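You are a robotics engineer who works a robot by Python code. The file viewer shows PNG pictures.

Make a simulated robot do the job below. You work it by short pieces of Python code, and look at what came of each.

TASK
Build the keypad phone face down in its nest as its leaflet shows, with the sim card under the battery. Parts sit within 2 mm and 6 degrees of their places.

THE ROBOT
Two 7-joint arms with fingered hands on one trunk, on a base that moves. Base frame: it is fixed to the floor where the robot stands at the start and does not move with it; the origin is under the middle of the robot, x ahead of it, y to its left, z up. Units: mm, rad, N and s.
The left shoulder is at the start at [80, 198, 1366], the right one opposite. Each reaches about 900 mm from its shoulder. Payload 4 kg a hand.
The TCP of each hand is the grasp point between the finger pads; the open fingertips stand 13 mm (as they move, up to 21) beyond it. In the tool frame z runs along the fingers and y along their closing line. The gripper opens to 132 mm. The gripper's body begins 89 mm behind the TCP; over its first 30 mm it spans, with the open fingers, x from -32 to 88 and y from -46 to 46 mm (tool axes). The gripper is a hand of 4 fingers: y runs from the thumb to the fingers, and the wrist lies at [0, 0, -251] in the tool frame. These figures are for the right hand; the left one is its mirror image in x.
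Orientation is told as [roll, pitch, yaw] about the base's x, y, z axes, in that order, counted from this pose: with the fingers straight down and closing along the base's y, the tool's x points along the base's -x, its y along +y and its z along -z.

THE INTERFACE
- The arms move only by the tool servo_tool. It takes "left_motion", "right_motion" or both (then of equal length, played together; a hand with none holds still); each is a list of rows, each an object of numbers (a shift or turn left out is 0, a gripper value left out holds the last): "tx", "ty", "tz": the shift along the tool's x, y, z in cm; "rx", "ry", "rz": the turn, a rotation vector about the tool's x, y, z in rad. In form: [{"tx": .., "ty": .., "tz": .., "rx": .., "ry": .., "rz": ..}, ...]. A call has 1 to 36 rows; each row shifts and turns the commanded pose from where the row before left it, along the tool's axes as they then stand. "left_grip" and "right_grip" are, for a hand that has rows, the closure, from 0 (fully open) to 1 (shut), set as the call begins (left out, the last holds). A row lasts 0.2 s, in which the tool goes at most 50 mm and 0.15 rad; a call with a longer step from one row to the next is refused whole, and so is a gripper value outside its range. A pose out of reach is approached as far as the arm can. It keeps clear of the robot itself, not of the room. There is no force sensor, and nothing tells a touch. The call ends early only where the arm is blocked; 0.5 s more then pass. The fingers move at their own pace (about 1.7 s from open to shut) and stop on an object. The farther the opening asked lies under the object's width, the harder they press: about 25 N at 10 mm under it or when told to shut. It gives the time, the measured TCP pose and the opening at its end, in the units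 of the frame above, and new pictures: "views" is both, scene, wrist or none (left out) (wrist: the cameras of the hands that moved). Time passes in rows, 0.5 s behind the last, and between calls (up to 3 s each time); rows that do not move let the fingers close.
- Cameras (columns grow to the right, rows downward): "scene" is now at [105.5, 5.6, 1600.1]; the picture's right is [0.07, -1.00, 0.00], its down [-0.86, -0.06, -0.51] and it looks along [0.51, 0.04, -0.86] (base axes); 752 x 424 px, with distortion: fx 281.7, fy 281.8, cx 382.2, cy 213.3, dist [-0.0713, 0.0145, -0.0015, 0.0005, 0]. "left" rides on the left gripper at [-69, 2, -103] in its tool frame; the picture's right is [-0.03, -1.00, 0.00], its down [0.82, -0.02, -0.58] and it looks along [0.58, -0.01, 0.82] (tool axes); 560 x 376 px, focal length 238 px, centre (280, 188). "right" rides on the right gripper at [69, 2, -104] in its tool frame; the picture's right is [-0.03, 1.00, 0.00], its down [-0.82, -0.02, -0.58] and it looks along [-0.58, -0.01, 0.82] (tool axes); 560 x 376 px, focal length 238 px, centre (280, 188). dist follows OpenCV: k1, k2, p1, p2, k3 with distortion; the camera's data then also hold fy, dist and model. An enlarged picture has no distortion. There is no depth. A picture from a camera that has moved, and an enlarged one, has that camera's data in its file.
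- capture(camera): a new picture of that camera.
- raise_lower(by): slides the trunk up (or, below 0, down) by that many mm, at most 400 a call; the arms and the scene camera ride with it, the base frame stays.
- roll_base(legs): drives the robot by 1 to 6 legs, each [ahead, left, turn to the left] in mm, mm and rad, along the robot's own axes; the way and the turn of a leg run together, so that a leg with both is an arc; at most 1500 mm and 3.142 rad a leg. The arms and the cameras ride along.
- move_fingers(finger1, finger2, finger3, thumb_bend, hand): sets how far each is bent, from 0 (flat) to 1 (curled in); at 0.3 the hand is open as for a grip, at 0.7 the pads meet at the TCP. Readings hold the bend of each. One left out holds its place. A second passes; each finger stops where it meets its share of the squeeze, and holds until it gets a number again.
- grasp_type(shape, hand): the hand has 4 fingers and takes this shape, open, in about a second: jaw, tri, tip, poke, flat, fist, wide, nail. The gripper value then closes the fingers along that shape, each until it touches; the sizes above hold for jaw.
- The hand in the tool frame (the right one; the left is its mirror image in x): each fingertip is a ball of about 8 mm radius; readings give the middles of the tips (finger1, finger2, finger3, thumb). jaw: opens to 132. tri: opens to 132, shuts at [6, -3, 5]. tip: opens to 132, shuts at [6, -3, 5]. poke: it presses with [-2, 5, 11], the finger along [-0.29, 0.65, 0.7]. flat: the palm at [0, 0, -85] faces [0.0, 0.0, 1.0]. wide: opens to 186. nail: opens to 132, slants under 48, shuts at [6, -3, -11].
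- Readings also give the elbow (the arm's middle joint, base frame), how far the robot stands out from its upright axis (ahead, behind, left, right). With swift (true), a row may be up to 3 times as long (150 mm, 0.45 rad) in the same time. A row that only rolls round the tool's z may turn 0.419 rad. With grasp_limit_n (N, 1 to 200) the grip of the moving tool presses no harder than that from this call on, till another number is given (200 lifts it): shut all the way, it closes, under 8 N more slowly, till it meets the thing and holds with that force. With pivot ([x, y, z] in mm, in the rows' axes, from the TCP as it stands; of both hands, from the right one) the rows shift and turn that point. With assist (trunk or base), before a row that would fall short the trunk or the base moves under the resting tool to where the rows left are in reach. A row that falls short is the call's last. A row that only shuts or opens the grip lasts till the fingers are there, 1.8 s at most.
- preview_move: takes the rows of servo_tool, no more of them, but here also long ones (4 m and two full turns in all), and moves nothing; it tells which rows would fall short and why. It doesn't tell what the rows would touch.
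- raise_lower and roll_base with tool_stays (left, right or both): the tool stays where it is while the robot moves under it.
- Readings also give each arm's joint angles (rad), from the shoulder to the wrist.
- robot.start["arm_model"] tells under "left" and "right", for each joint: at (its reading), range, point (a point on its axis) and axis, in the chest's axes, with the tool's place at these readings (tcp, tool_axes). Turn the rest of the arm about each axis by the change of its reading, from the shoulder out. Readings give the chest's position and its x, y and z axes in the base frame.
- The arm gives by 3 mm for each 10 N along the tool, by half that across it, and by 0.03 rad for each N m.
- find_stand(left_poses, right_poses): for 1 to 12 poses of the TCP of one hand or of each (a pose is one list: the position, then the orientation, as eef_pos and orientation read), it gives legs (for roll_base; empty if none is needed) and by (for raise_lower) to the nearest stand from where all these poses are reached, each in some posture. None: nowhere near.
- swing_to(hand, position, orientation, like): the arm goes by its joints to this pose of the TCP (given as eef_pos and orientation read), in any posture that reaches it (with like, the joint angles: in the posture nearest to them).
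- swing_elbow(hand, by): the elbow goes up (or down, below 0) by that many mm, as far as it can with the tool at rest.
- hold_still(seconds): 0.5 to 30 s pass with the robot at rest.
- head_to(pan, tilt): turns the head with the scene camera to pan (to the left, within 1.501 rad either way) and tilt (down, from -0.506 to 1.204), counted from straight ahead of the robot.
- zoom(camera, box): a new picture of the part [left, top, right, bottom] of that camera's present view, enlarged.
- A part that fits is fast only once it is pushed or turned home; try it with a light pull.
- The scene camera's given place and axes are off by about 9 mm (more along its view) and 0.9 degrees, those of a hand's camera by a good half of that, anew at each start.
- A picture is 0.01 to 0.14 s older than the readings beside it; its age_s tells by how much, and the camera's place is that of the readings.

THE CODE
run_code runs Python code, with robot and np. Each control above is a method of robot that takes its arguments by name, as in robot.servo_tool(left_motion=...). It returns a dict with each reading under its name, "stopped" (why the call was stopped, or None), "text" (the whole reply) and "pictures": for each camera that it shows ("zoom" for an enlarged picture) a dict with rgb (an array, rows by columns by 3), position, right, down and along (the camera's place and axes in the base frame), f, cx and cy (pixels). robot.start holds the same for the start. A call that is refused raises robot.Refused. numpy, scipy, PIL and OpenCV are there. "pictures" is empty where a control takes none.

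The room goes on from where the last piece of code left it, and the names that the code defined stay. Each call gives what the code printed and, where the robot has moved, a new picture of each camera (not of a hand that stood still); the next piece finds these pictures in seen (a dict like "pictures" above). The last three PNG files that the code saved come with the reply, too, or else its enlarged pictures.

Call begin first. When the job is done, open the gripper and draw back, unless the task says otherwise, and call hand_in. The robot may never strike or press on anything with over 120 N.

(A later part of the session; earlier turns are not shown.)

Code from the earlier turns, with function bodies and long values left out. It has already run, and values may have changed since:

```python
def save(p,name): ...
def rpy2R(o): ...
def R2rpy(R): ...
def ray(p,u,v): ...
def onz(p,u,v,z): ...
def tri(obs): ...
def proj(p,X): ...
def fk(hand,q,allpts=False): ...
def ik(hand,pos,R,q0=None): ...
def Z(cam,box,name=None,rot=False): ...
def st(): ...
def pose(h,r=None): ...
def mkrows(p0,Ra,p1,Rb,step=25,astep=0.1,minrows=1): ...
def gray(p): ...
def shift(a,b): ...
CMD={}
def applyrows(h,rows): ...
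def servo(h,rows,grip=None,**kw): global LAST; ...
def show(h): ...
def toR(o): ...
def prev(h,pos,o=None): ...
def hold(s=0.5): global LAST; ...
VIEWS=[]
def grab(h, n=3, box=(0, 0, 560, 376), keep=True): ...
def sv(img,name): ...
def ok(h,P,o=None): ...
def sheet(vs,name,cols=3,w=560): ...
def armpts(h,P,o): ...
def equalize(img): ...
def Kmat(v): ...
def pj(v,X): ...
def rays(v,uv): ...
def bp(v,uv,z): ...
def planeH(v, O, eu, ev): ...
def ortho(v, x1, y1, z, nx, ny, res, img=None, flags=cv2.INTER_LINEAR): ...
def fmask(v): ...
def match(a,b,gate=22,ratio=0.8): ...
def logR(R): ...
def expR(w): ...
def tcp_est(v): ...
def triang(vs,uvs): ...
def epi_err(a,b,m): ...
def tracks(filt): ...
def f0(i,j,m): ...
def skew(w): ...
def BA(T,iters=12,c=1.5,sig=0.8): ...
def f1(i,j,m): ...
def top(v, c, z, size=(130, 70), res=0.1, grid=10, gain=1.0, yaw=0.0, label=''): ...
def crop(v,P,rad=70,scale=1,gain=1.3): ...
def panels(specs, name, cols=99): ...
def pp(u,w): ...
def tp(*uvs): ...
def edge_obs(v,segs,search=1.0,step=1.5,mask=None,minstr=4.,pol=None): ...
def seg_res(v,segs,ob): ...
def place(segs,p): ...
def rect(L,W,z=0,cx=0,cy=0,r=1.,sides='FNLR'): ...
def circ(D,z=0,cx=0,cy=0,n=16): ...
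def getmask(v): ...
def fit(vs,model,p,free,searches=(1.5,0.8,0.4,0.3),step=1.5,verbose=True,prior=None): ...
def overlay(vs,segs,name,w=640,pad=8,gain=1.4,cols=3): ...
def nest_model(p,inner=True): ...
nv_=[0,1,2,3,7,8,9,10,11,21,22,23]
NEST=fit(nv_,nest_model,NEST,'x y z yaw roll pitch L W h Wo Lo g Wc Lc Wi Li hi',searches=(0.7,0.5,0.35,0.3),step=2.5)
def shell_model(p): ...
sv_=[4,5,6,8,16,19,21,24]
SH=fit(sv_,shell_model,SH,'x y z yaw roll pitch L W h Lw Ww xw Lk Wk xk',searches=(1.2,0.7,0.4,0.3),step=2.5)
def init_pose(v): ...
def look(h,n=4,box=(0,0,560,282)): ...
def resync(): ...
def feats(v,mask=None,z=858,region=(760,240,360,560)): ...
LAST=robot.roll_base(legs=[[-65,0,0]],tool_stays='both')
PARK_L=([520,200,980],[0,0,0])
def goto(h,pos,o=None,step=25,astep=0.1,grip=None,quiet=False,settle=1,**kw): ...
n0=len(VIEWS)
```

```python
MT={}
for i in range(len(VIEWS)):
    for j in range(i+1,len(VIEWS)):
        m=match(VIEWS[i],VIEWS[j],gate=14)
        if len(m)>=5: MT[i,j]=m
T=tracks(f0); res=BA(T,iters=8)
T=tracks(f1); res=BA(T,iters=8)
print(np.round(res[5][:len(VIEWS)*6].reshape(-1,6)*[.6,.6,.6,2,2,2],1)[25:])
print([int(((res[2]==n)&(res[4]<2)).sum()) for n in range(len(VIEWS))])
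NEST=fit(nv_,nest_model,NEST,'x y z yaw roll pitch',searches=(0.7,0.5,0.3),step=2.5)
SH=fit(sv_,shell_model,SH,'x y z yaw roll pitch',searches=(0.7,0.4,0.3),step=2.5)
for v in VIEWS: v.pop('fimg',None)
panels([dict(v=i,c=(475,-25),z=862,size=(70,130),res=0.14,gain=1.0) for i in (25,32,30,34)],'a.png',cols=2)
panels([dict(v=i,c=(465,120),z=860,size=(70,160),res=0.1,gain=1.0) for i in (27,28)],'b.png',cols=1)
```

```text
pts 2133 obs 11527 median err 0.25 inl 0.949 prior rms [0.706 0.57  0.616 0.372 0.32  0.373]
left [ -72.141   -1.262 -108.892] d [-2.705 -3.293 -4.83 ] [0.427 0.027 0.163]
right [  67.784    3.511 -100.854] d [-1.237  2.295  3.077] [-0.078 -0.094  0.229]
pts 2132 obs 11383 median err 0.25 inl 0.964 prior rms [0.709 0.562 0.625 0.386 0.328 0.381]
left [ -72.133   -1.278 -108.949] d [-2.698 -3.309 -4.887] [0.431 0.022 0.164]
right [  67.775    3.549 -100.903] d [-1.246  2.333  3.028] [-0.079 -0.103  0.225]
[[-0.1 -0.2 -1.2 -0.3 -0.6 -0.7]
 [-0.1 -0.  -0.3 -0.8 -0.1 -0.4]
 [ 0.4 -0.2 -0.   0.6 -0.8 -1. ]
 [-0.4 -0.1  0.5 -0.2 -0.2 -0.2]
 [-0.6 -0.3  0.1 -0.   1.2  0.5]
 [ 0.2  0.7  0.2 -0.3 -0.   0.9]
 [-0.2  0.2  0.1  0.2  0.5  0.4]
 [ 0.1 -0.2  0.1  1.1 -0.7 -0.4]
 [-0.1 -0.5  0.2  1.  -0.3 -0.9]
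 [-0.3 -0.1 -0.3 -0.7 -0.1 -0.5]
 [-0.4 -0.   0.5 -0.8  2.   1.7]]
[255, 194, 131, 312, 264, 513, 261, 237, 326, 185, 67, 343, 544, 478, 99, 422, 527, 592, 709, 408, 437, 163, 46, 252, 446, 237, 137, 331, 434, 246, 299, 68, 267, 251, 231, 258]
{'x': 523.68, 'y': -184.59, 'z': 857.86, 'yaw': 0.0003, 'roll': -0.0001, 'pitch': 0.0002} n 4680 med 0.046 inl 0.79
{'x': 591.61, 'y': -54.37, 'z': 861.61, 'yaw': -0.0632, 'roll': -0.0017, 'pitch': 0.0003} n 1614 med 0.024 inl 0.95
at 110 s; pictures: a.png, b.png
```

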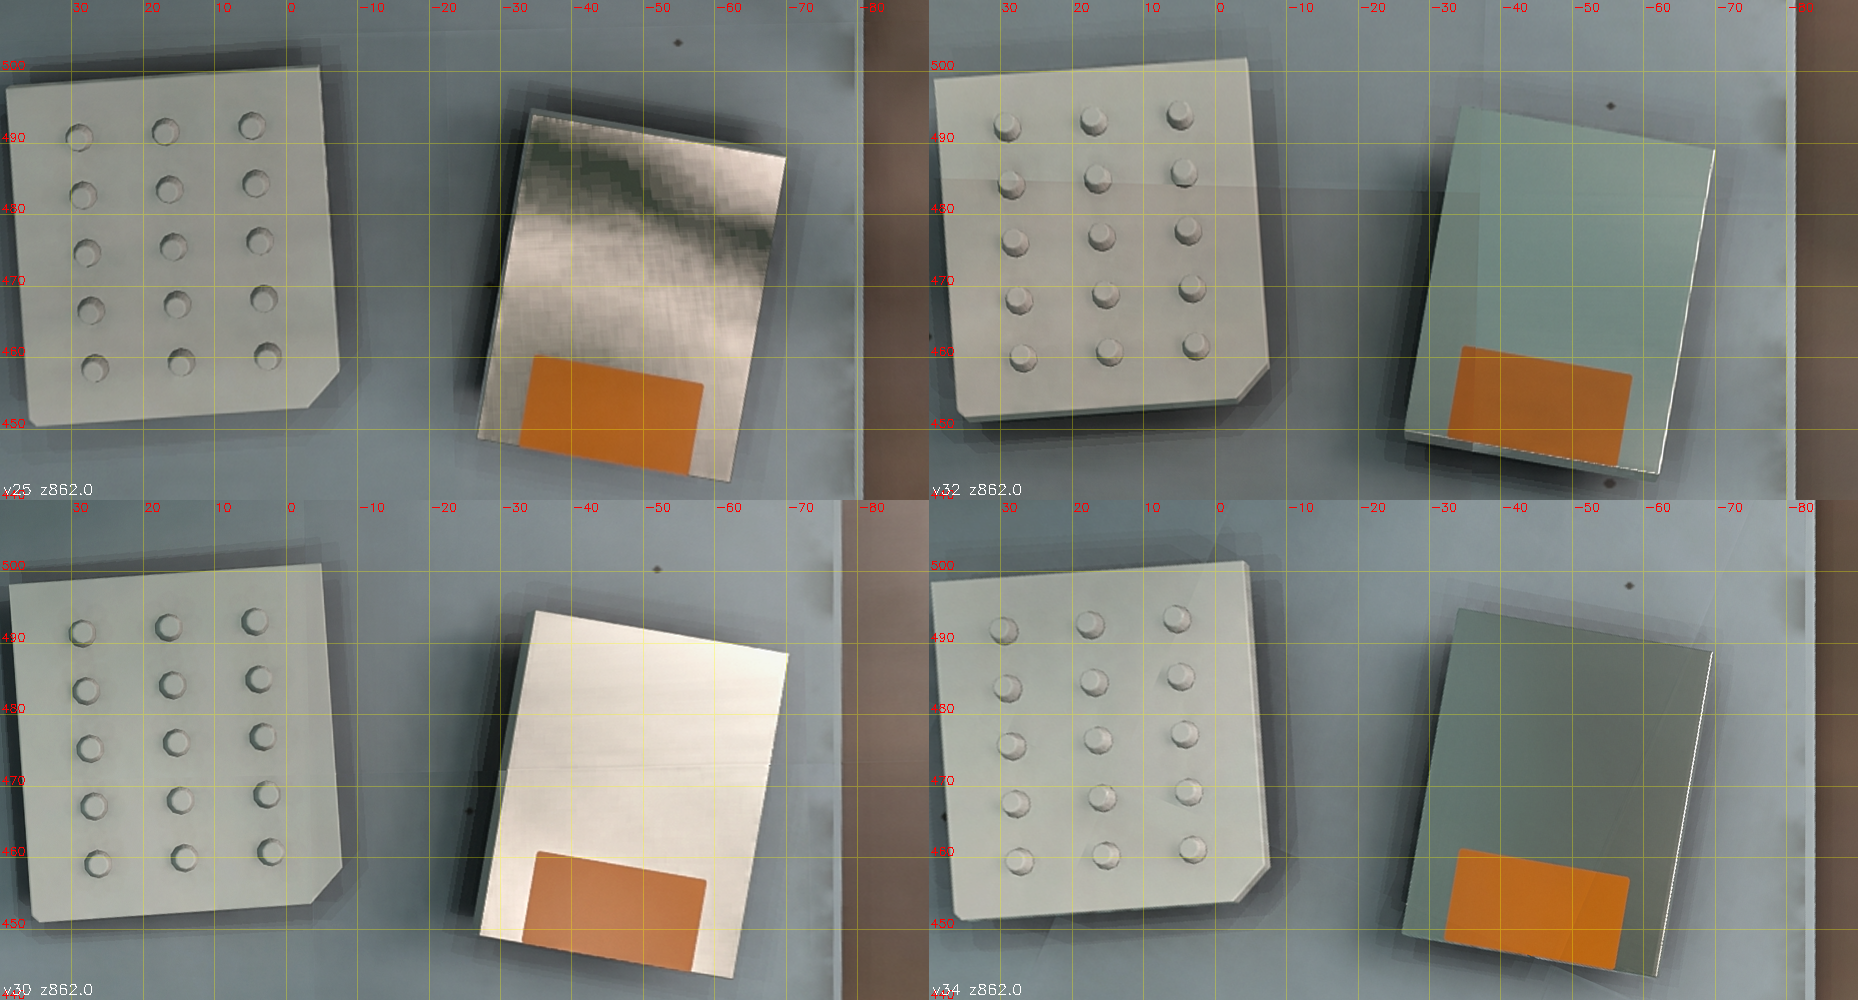

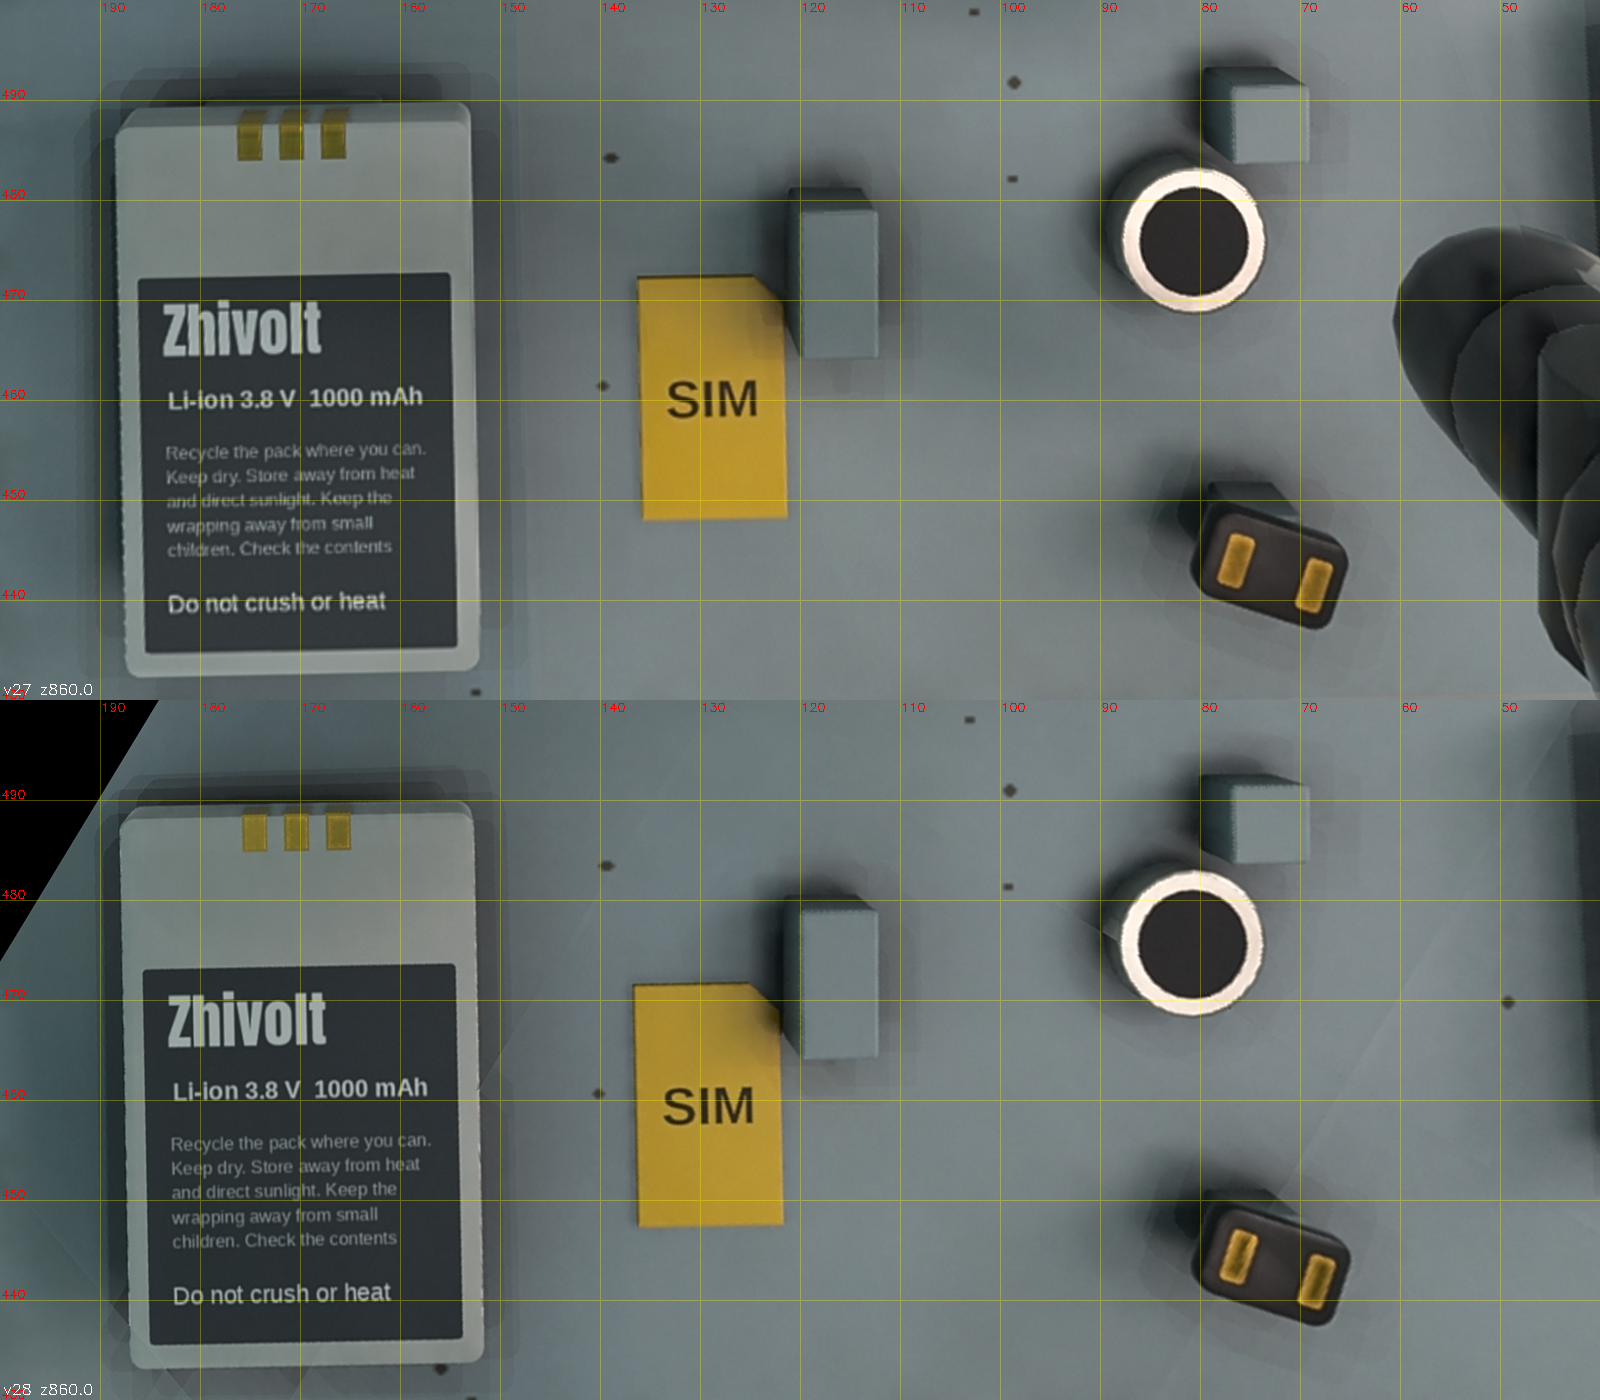

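```python
def keys_model(p):
    s=rect(p['L'],p['W'],0,r=5.5)
    for i in range(-2,3):
        for j in (-1,0,1): s+=circ(p['D'],0,p['xb']+i*p['px'],j*p['py'],n=6) if p.get('dots') else []
    return s
KEY=fit([13,18,19,25,26,28,29,30,32,33,34,35],keys_model,dict(x=476,y=16,z=862.5,yaw=0.068,L=47,W=43.4),'x y z yaw roll pitch L W')
def disp_model(p): return rect(p['L'],p['W'],0,r=1)+rect(p['Lf'],p['Wf'],0,p['xf'],sides='FLR')
DSP=fit([21,25,29,30,32,33,34,35],disp_model,dict(x=468.7,y=-48,z=863,yaw=-0.168,L=46,W=36,Lf=13,Wf=24,xf=-16.5),'x y z yaw roll pitch L W Wf xf')
def bat_model(p): return rect(p['L'],p['W'],0,r=2)+rect(p['Ll'],p['Wl'],0,p['xl'])
BAT=fit([12,17,18,27,28,35],bat_model,dict(x=463,y=169.3,z=866.4,yaw=0.02,L=53,W=34,Ll=36,Wl=30,xl=-6.3),'x y z yaw roll pitch L W Ll Wl xl')
def sim_model(p): return [[(-p['L']/2+.5,p['W']/2,0),(p['L']/2-.5,p['W']/2,0)],[(-p['L']/2+.5,-p['W']/2,0),(p['L']/2-4,-p['W']/2,0)],[(-p['L']/2,-p['W']/2+.5,0),(-p['L']/2,p['W']/2-.5,0)],[(p['L']/2,-p['W']/2+4,0),(p['L']/2,p['W']/2-.5,0)]]
SIM=fit([12,20,26,27,28,32,34],sim_model,dict(x=456.8,y=128.2,z=854.1,yaw=0.02,L=25,W=15),'x y z yaw L W')
def spk_model(p): return circ(p['D'])+circ(p['D2'])
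P0=tp((1194,240),(1192,942))[0]; print(P0)
P0=bp(VIEWS[27],pj(VIEWS[27],[476,80.6,860]),857.3)[0]; print(P0)
SPK=fit([19,20,26,27,28,29,33,34],spk_model,dict(x=P0[0],y=P0[1],z=857.3,D=14.8,D2=11),'x y z D D2')
def ear_model(p): return rect(p['L'],p['W'],0,r=2.2)+rect(p['Lc'],p['Wc'],p['hc'],0,p['yc'],r=0.4)+rect(p['Lc'],p['Wc'],p['hc'],0,-p['yc'],r=0.4)
P0=bp(VIEWS[27],pj(VIEWS[27],[442.7,72.4,860]),863)[0]; print(P0)
EAR=fit([19,20,25,26,27,28,29,33,34],ear_model,dict(x=P0[0],y=P0[1],z=863,yaw=-0.29,L=9,W=14,Lc=5,Wc=2.4,yc=4,hc=0.2),'x y z yaw L W Lc Wc yc hc',step=1)
overlay([19,25,26,29,33,34],place(ear_model(EAR),EAR),'a.png',w=500)
overlay([19,20,26,29,33,34],place(spk_model(SPK),SPK),'b.png',w=500,pad=12)
overlay([25,32,35,13,33,29],place(keys_model(KEY),KEY),'c.png',w=500,gain=1)
```

```text
{'x': 476.0, 'y': 15.4, 'z': 863.2, 'yaw': 0.0688, 'roll': 0.0009, 'pitch': 0.0011, 'L': 47.15, 'W': 43.6} n 1060 med 0.02 inl 0.95
{'x': 468.81, 'y': -48.17, 'z': 863.09, 'yaw': -0.1716, 'roll': 0.0058, 'pitch': 0.0003, 'L': 45.91, 'W': 35.93, 'Wf': 23.97, 'xf': -16.48} n 984 med 0.046 inl 0.86
{'x': 463.44, 'y': 169.51, 'z': 866.6, 'yaw': 0.0195, 'roll': -0.0008, 'pitch': 0.0028, 'L': 52.7, 'W': 33.94, 'Ll': 35.89, 'Wl': 30.01, 'xl': -6.17} n 853 med 0.03 inl 0.88
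{'x': 457.27, 'y': 128.01, 'z': 854.07, 'yaw': 0.0193, 'L': 24.97, 'W': 15.0} n 301 med 0.02 inl 0.95
[475.25  79.81 858.08]
[474.923  79.443 857.3  ]
{'x': 474.99, 'y': 79.63, 'z': 857.66, 'D': 14.49, 'D2': 11.08} n 512 med 0.037 inl 0.75
[444.517  73.838 863.   ]
{'x': 444.6, 'y': 73.98, 'z': 862.82, 'yaw': -0.3101, 'L': 8.64, 'W': 13.59, 'Lc': 5.12, 'Wc': 2.53, 'yc': 4.01, 'hc': 0.26} n 432 med 0.017 inl 0.93
at 110 s; pictures: a.png, b.png, c.png
```

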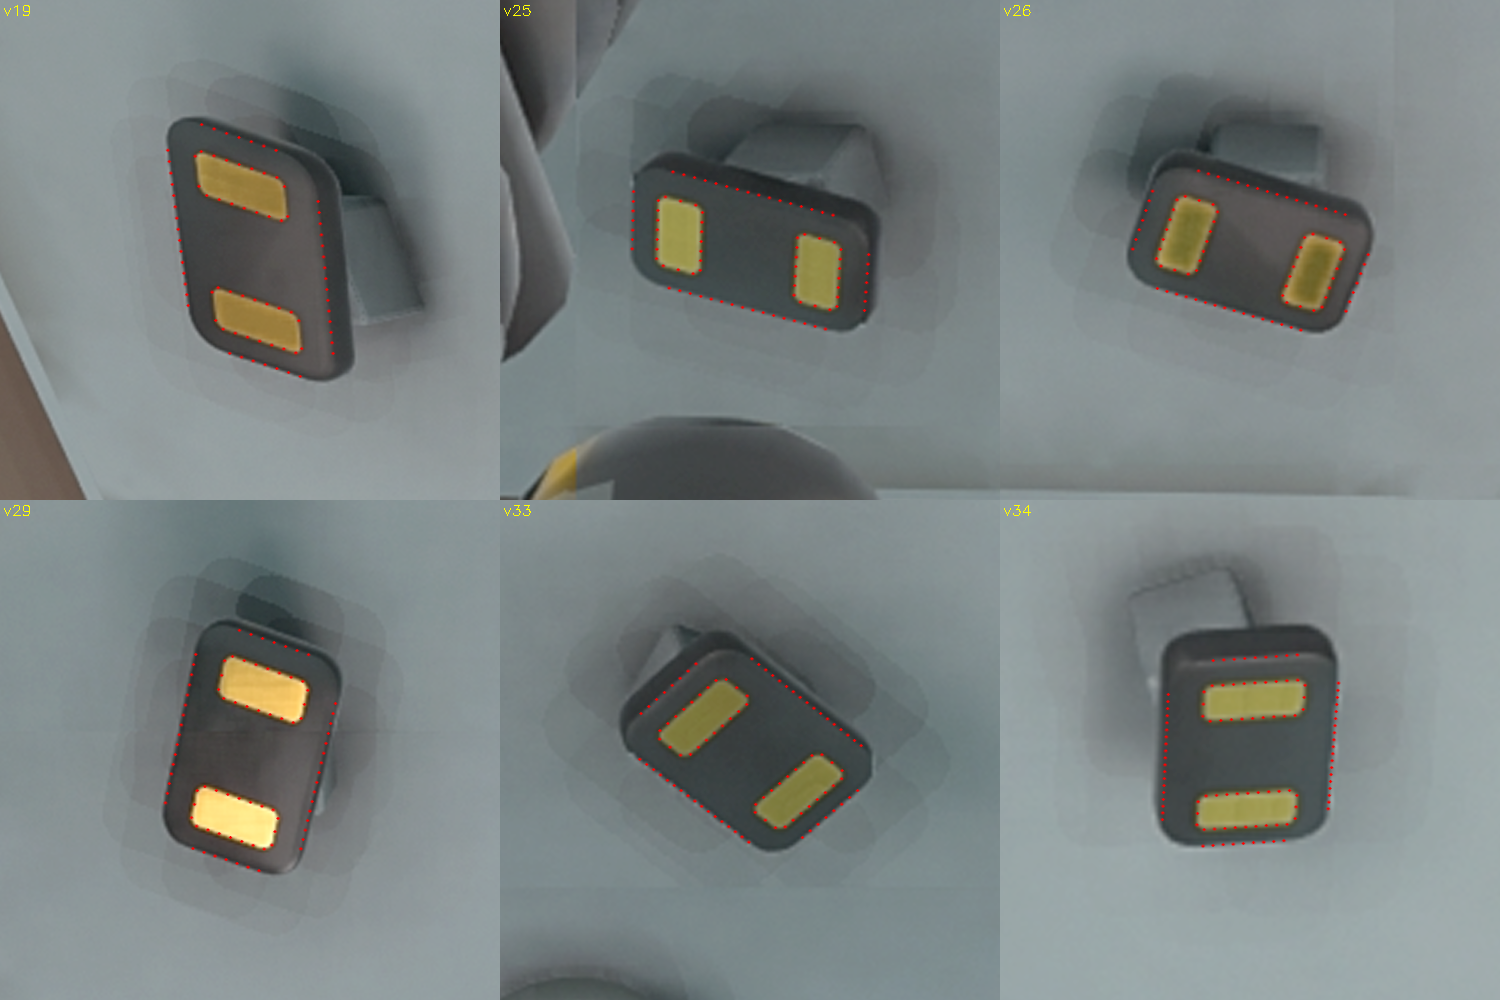

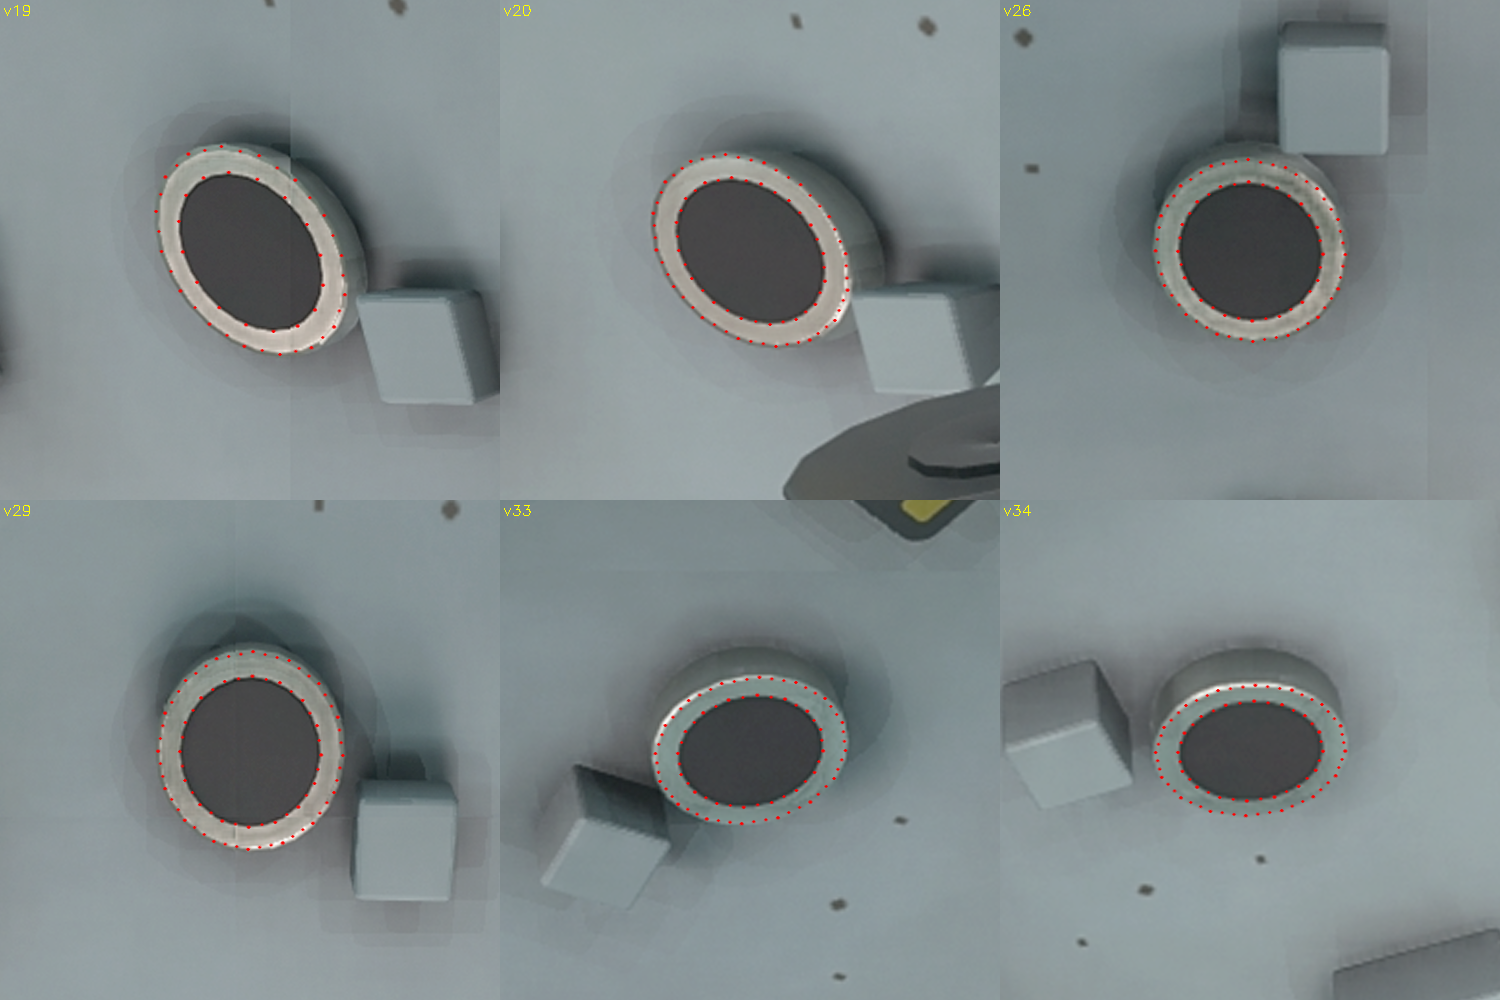

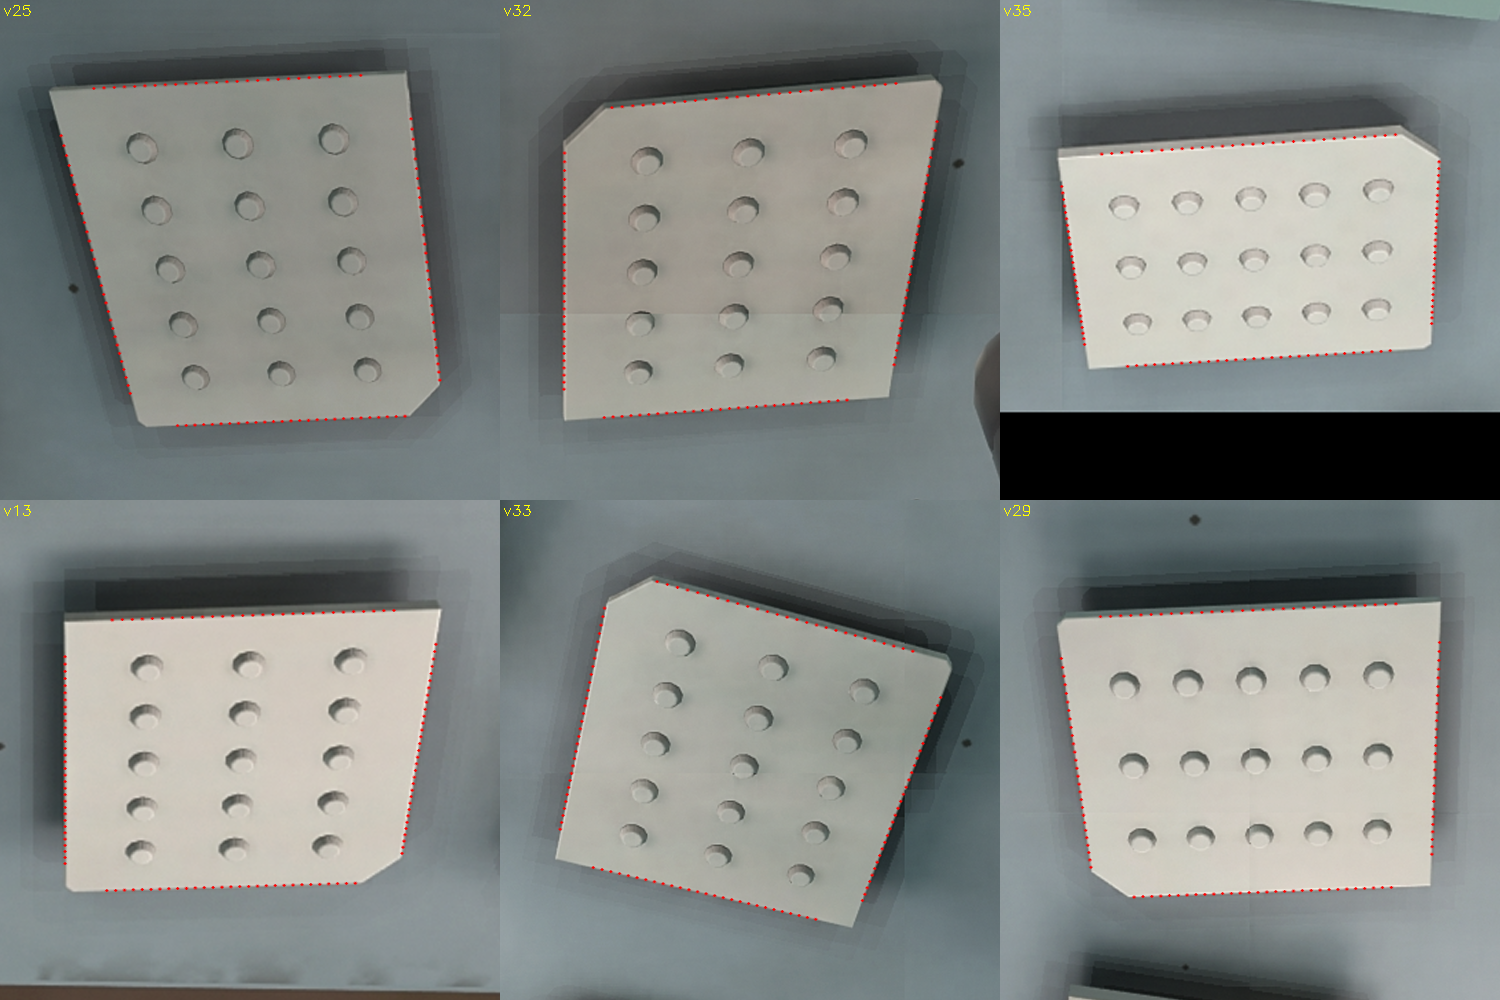

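```python
for v in VIEWS: v.pop('fimg',None)
BRD=fit([4,5,13,15,16,17,18,19,20,24],lambda p:rect(p['L'],p['W'],0,r=4),dict(x=586,y=23,z=861.3,yaw=0.0,L=107,W=43),'x y z yaw roll pitch L W',searches=(2.5,1.5,0.8,0.4,0.3))
panels([dict(v=i,c=(BRD['x'],BRD['y']),yaw=BRD['yaw'],z=BRD['z'],size=(116,56),res=0.1,gain=1.3) for i in (13,19,5)],'a.png')
panels([dict(v=i,c=(572,96),z=866.2,size=(130,70),res=0.11,gain=1.8) for i in (13,12,20)],'b.png')
panels([dict(v=i,c=(588,172),z=864,size=(130,70),res=0.14,gain=1.3) for i in (14,17,12)],'c.png')
```

```text
{'x': 588.1, 'y': 23.83, 'z': 861.04, 'yaw': 0.0034, 'roll': -0.0012, 'pitch': 0.0005, 'L': 108.0, 'W': 43.92} n 1627 med 0.039 inl 0.83
at 110 s; pictures: a.png, b.png, c.png
```

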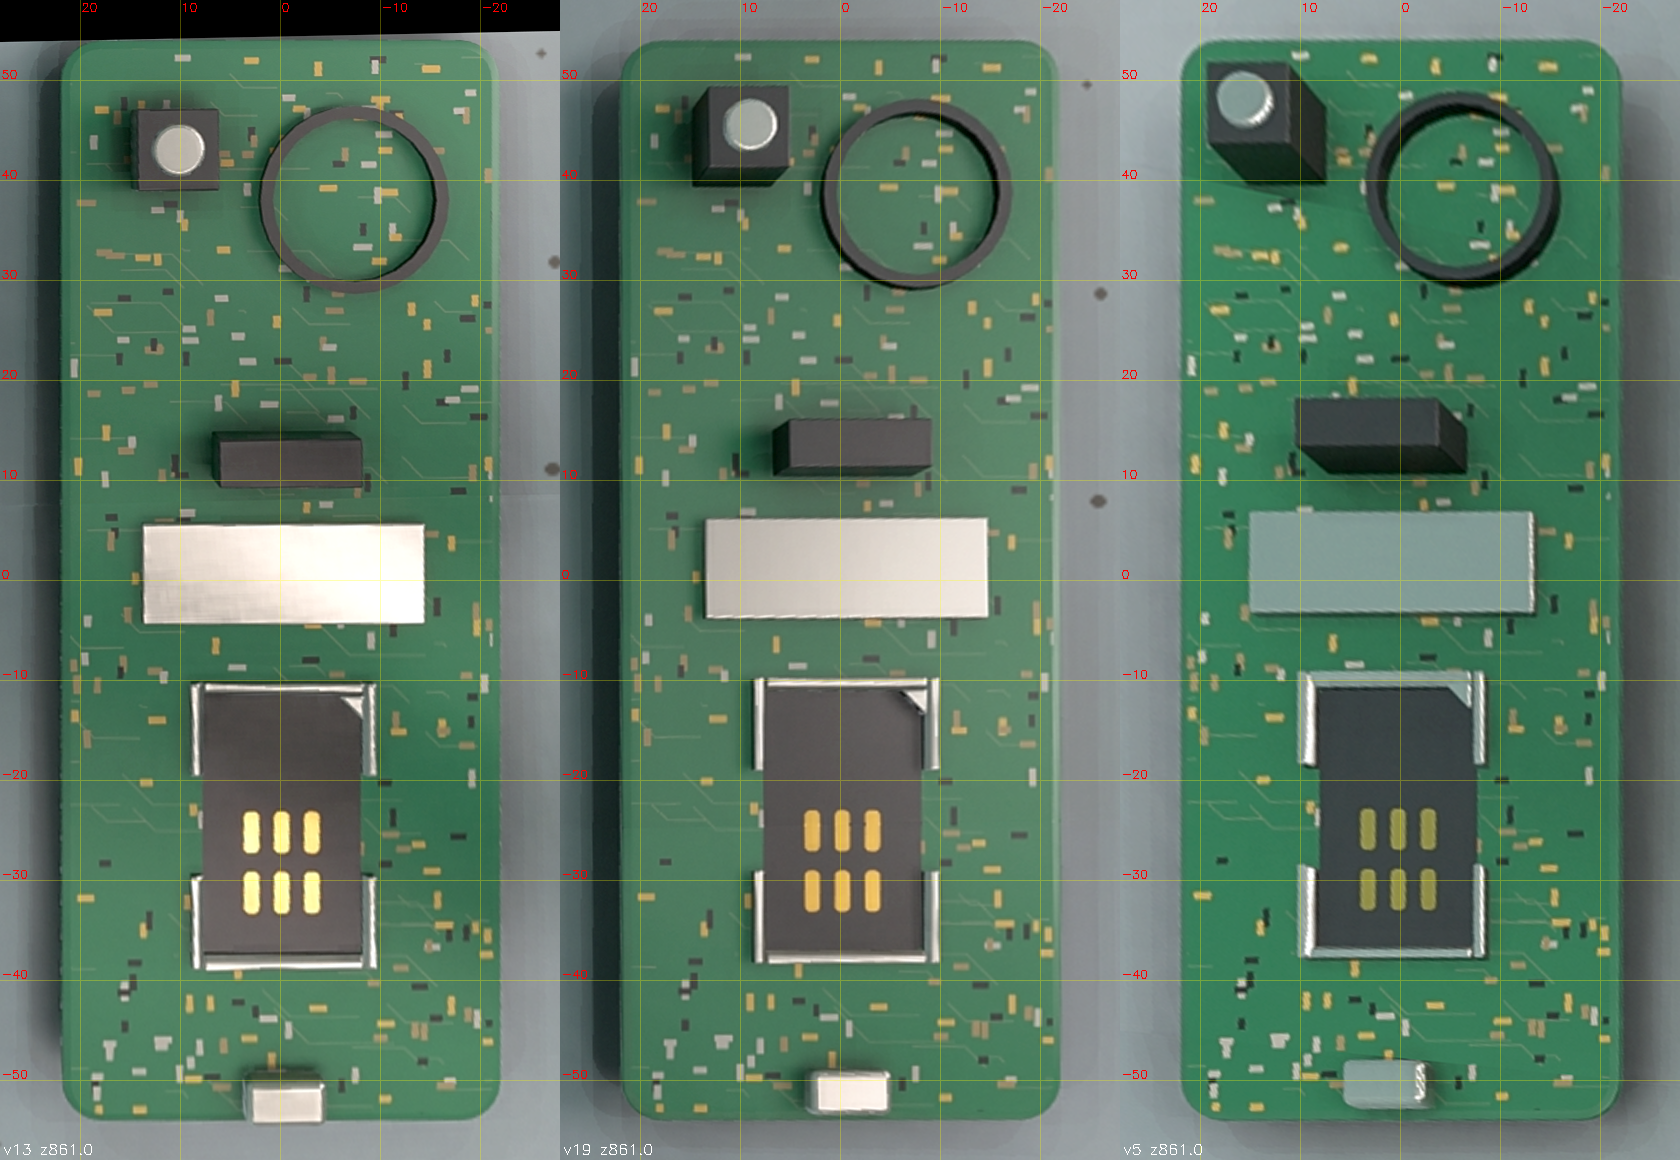

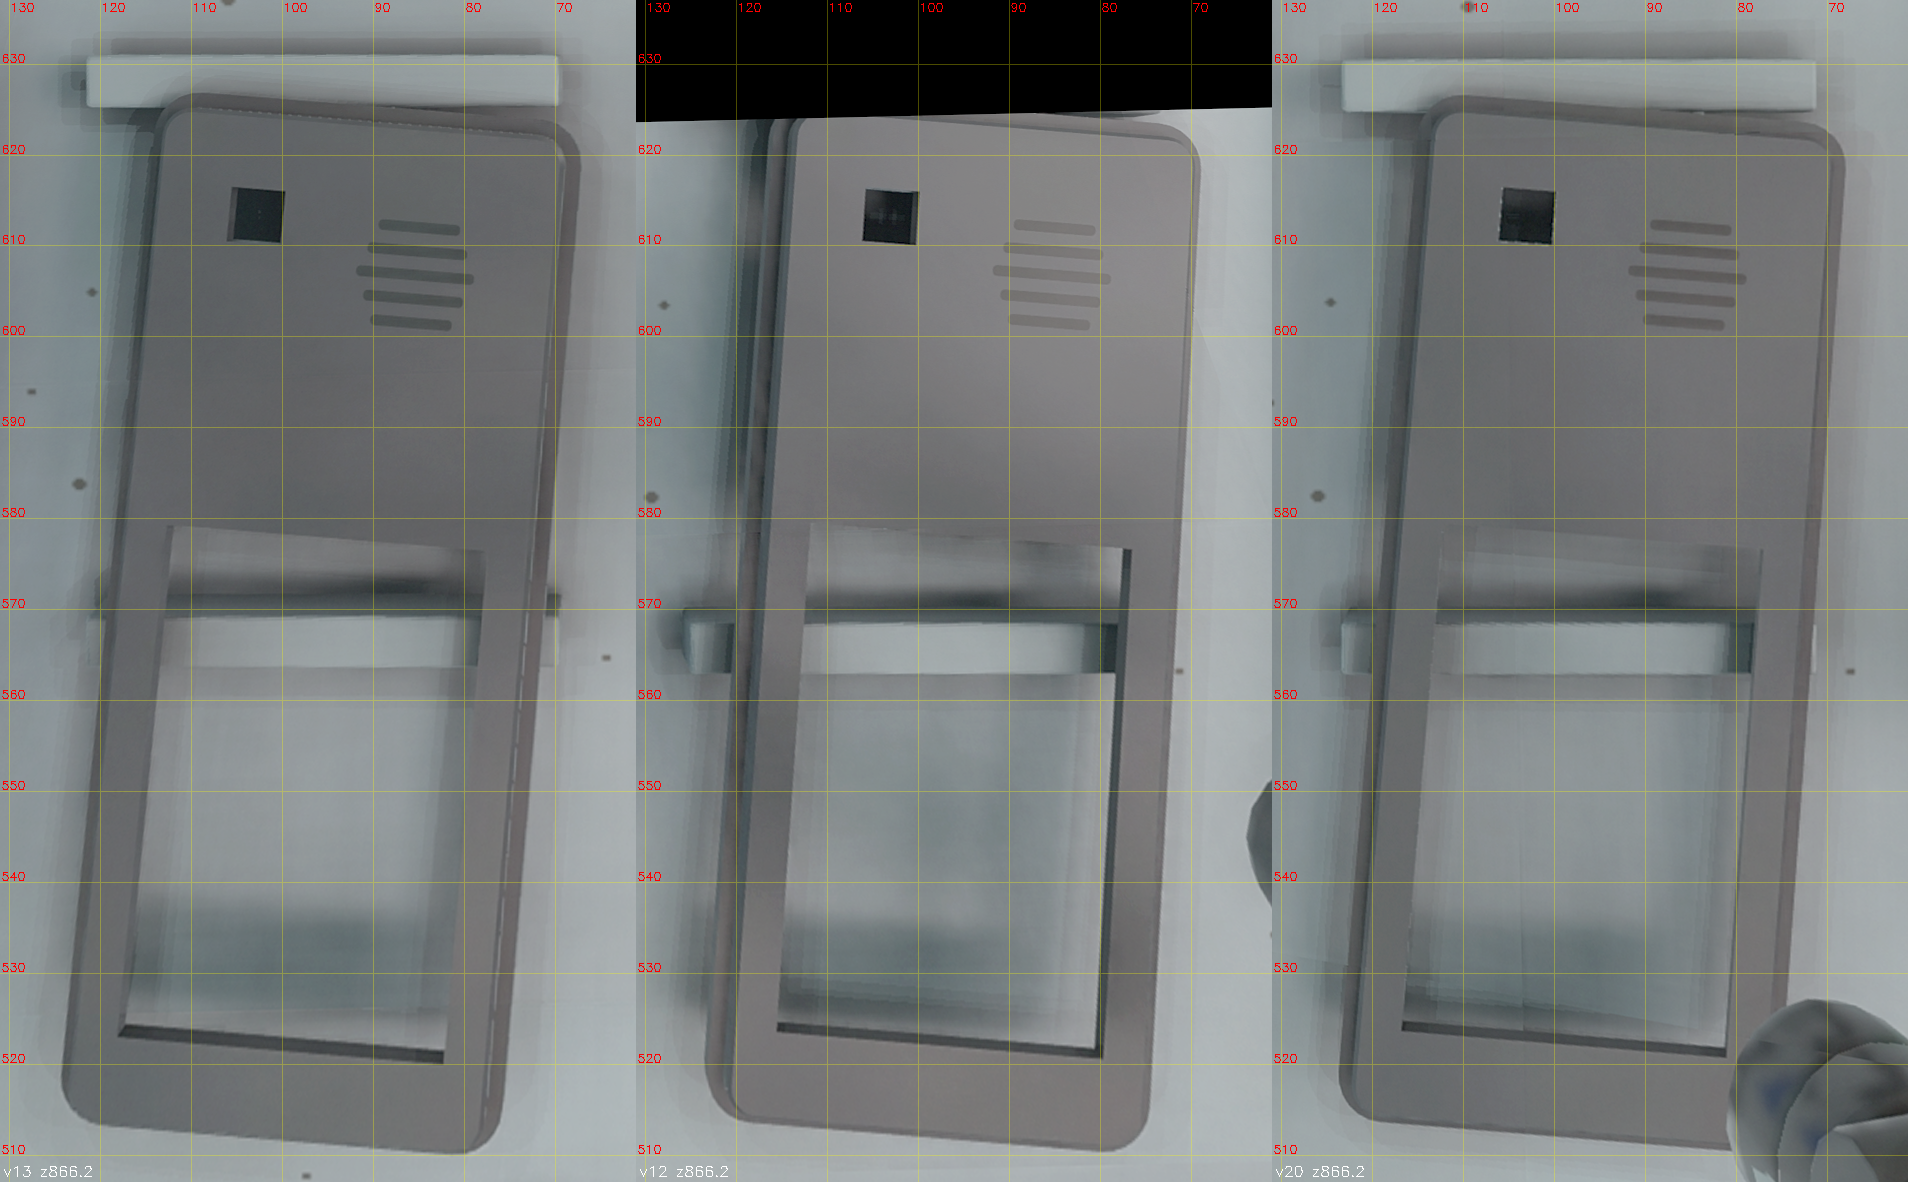

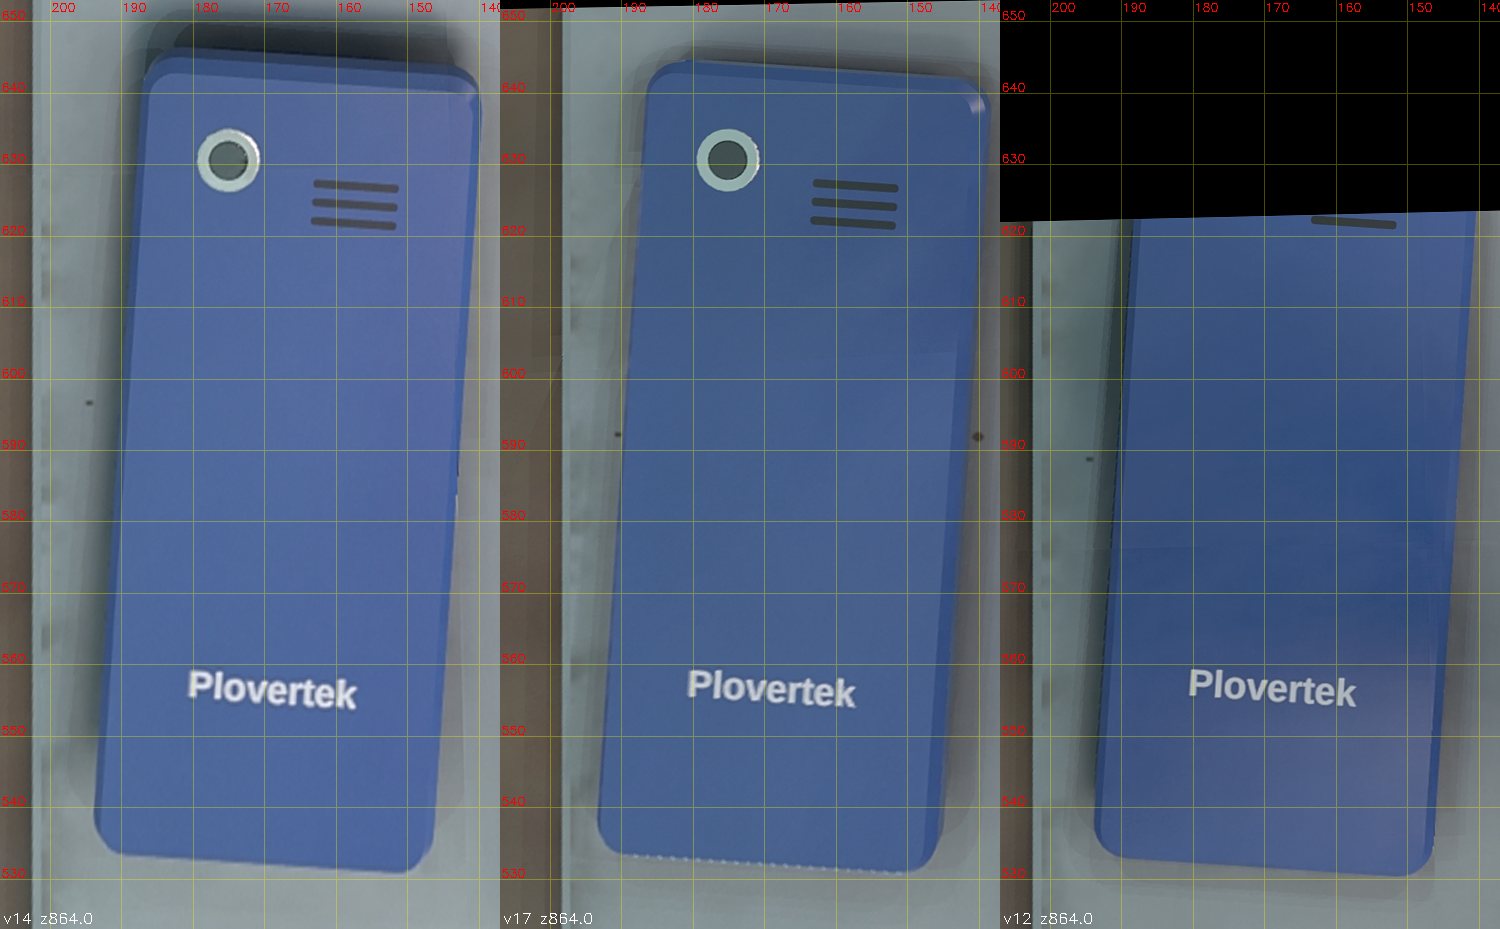

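```python
def brd_model(p):
    s=rect(p['L'],p['W'],0,r=4)+rect(p['Ls'],p['Ws'],p['hs'],p['xs'])+circ(p['Do'],p['hr'],p['xr'],p['yr'])+circ(p['Di'],p['hr'],p['xr'],p['yr'])
    s+=rect(p['Lh'],p['Wh'],p['hh'],p['xh'],sides='FN',r=2)
    for sy in (1,-1):
        for sx in (1,-1): s.append([(p['xh']+sx*6,sy*p['Wh']/2,p['hh']),(p['xh']+sx*13,sy*p['Wh']/2,p['hh'])])
    s+=rect(p['Lc'],p['Lc'],p['hc'],p['xc'],p['yc'],r=0.5)+rect(p['Lb'],p['Wb'],p['hb'],p['xb'],r=0.5)
    return s
BRD.update(Ls=10,Ws=28,hs=1.2,xs=1,Do=18.6,Di=16.2,hr=1.8,xr=38.3,yr=-7.2,Lh=28.2,Wh=18.2,hh=1.4,xh=-24,Lc=7.8,hc=6,xc=43.3,yc=11,Lb=4.6,Wb=14,hb=4.5,xb=12.6)
BRD=fit([4,5,13,15,16,17,18,19,20,24],brd_model,BRD,'x y z yaw roll pitch L W Ls Ws hs xs Do Di hr xr yr Lh Wh hh xh Lc hc xc yc Lb Wb hb xb',searches=(0.8,0.5,0.35,0.3),step=2.5)
overlay([13,19,5],place(brd_model(BRD),BRD),'a.png',pad=2)
def mid_model(p):
    return rect(p['Lw'],p['Ww'],0,p['xw'])+rect(p['Lc'],p['Lc'],0,p['xc'],p['yc'],r=0.5)+rect(p['L'],p['W'],0,r=5)+rect(p['L2'],p['W2'],p['h2'],r=6)
panels([dict(v=i,c=(572,96),z=866.2,size=(130,70),res=0.11,gain=1.8) for i in (13,12,20)],'tmp.png')
print(tp((118,1036),(777,1030),(1402,1029)),tp((443,1062),(1103,1058),(1726,1056)),tp((485,551),(1131,549),(1764,549)),tp((285,191),(920,192),(1556,192)))
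MID=dict(x=569.3,y=95.4,z=868.5,yaw=-0.077,pitch=0.05,roll=0,Lw=54.2,Ww=35.2,xw=-17.5,Lc=6,xc=43.3,yc=11,L=109,W=45,L2=112,W2=48,h2=-2.5)
MID=fit([12,13,15,17,18,19,20,28],lambda p:mid_model(p)[:8],MID,'x y z yaw roll pitch Lw Ww Lc',searches=(2.5,1.5,0.8,0.4,0.3),step=2)
MID=fit([12,13,15,17,18,19,20,28],mid_model,MID,'x y z yaw roll pitch Lw Ww xw Lc xc yc L W L2 W2 h2',searches=(0.8,0.4,0.3),step=2)
overlay([12,13,15,18,19,28],place(mid_model(MID),MID),'b.png',gain=1.9,pad=4)
def cov_model(p): return rect(p['L'],p['W'],0,r=5)+rect(p['L2'],p['W2'],p['h2'],r=6)+circ(p['D'],p['hc'],p['xc'],p['yc'],n=12)
COV=dict(x=587.5,y=166.6,z=864.1,yaw=-0.066,L=109,W=45,L2=112,W2=48,h2=-1.4,D=8.8,hc=0.2,xc=42.3,yc=11)
COV=fit([12,13,14,15,17,18],cov_model,COV,'x y z yaw roll pitch L W L2 W2 h2 D hc xc yc',searches=(0.9,0.6,0.4,0.3),step=2)
overlay([14,17,35],place(cov_model(COV),COV),'c.png',pad=4)
for v in VIEWS: v.pop('fimg',None)
```

```text
{'x': 588.1, 'y': 23.81, 'z': 861.04, 'yaw': 0.0037, 'roll': 0.0001, 'pitch': 0.0005, 'L': 107.99, 'W': 43.92, 'Ls': 9.86, 'Ws': 27.87, 'hs': 1.37, 'xs': 1.02, 'Do': 18.59, 'Di': 16.11, 'hr': 1.68, 'xr': 38.11, 'yr': -7.01, 'Lh': 28.25, 'Wh': 18.17, 'hh': 1.41, 'xh': -24.01, 'Lc': 7.83, 'hc': 5.25, 'xc': 43.06, 'yc': 10.97, 'Lb': 4.55, 'Wb': 13.77, 'hb': 4.6, 'xb': 12.65} n 2199 med 0.032 inl 0.87
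(array([526.12, 116.35, 870.36]), [0.05, 0.04, 0.02]) (array([523.31,  81.57, 870.49]), [0.05, 0.05, 0.0]) (array([577.07,  77.31, 868.03]), [0.09, 0.08, 0.17]) (array([615.91,  99.72, 865.98]), [0.06, 0.04, 0.05])
{'x': 568.88, 'y': 95.42, 'z': 867.46, 'yaw': -0.0808, 'roll': -0.0016, 'pitch': 0.0229, 'Lw': 53.82, 'Ww': 34.75, 'Lc': 5.8} n 608 med 0.072 inl 0.64
{'x': 569.07, 'y': 95.46, 'z': 868.18, 'yaw': -0.0804, 'roll': -0.003, 'pitch': 0.0499, 'Lw': 52.71, 'Ww': 35.06, 'xw': -16.95, 'Lc': 5.86, 'xc': 43.52, 'yc': 11.01, 'L': 108.67, 'W': 43.73, 'L2': 111.4, 'W2': 48.08, 'h2': -2.45} n 2398 med 0.016 inl 0.86
{'x': 586.99, 'y': 166.92, 'z': 864.2, 'yaw': -0.0669, 'roll': 0.0011, 'pitch': 0.0004, 'L': 109.46, 'W': 45.36, 'L2': 112.22, 'W2': 48.12, 'h2': -1.5, 'D': 8.76, 'hc': -0.04, 'xc': 43.06, 'yc': 11.01} n 1205 med 0.016 inl 0.93
at 110 s; pictures: tmp.png, b.png, c.png
```

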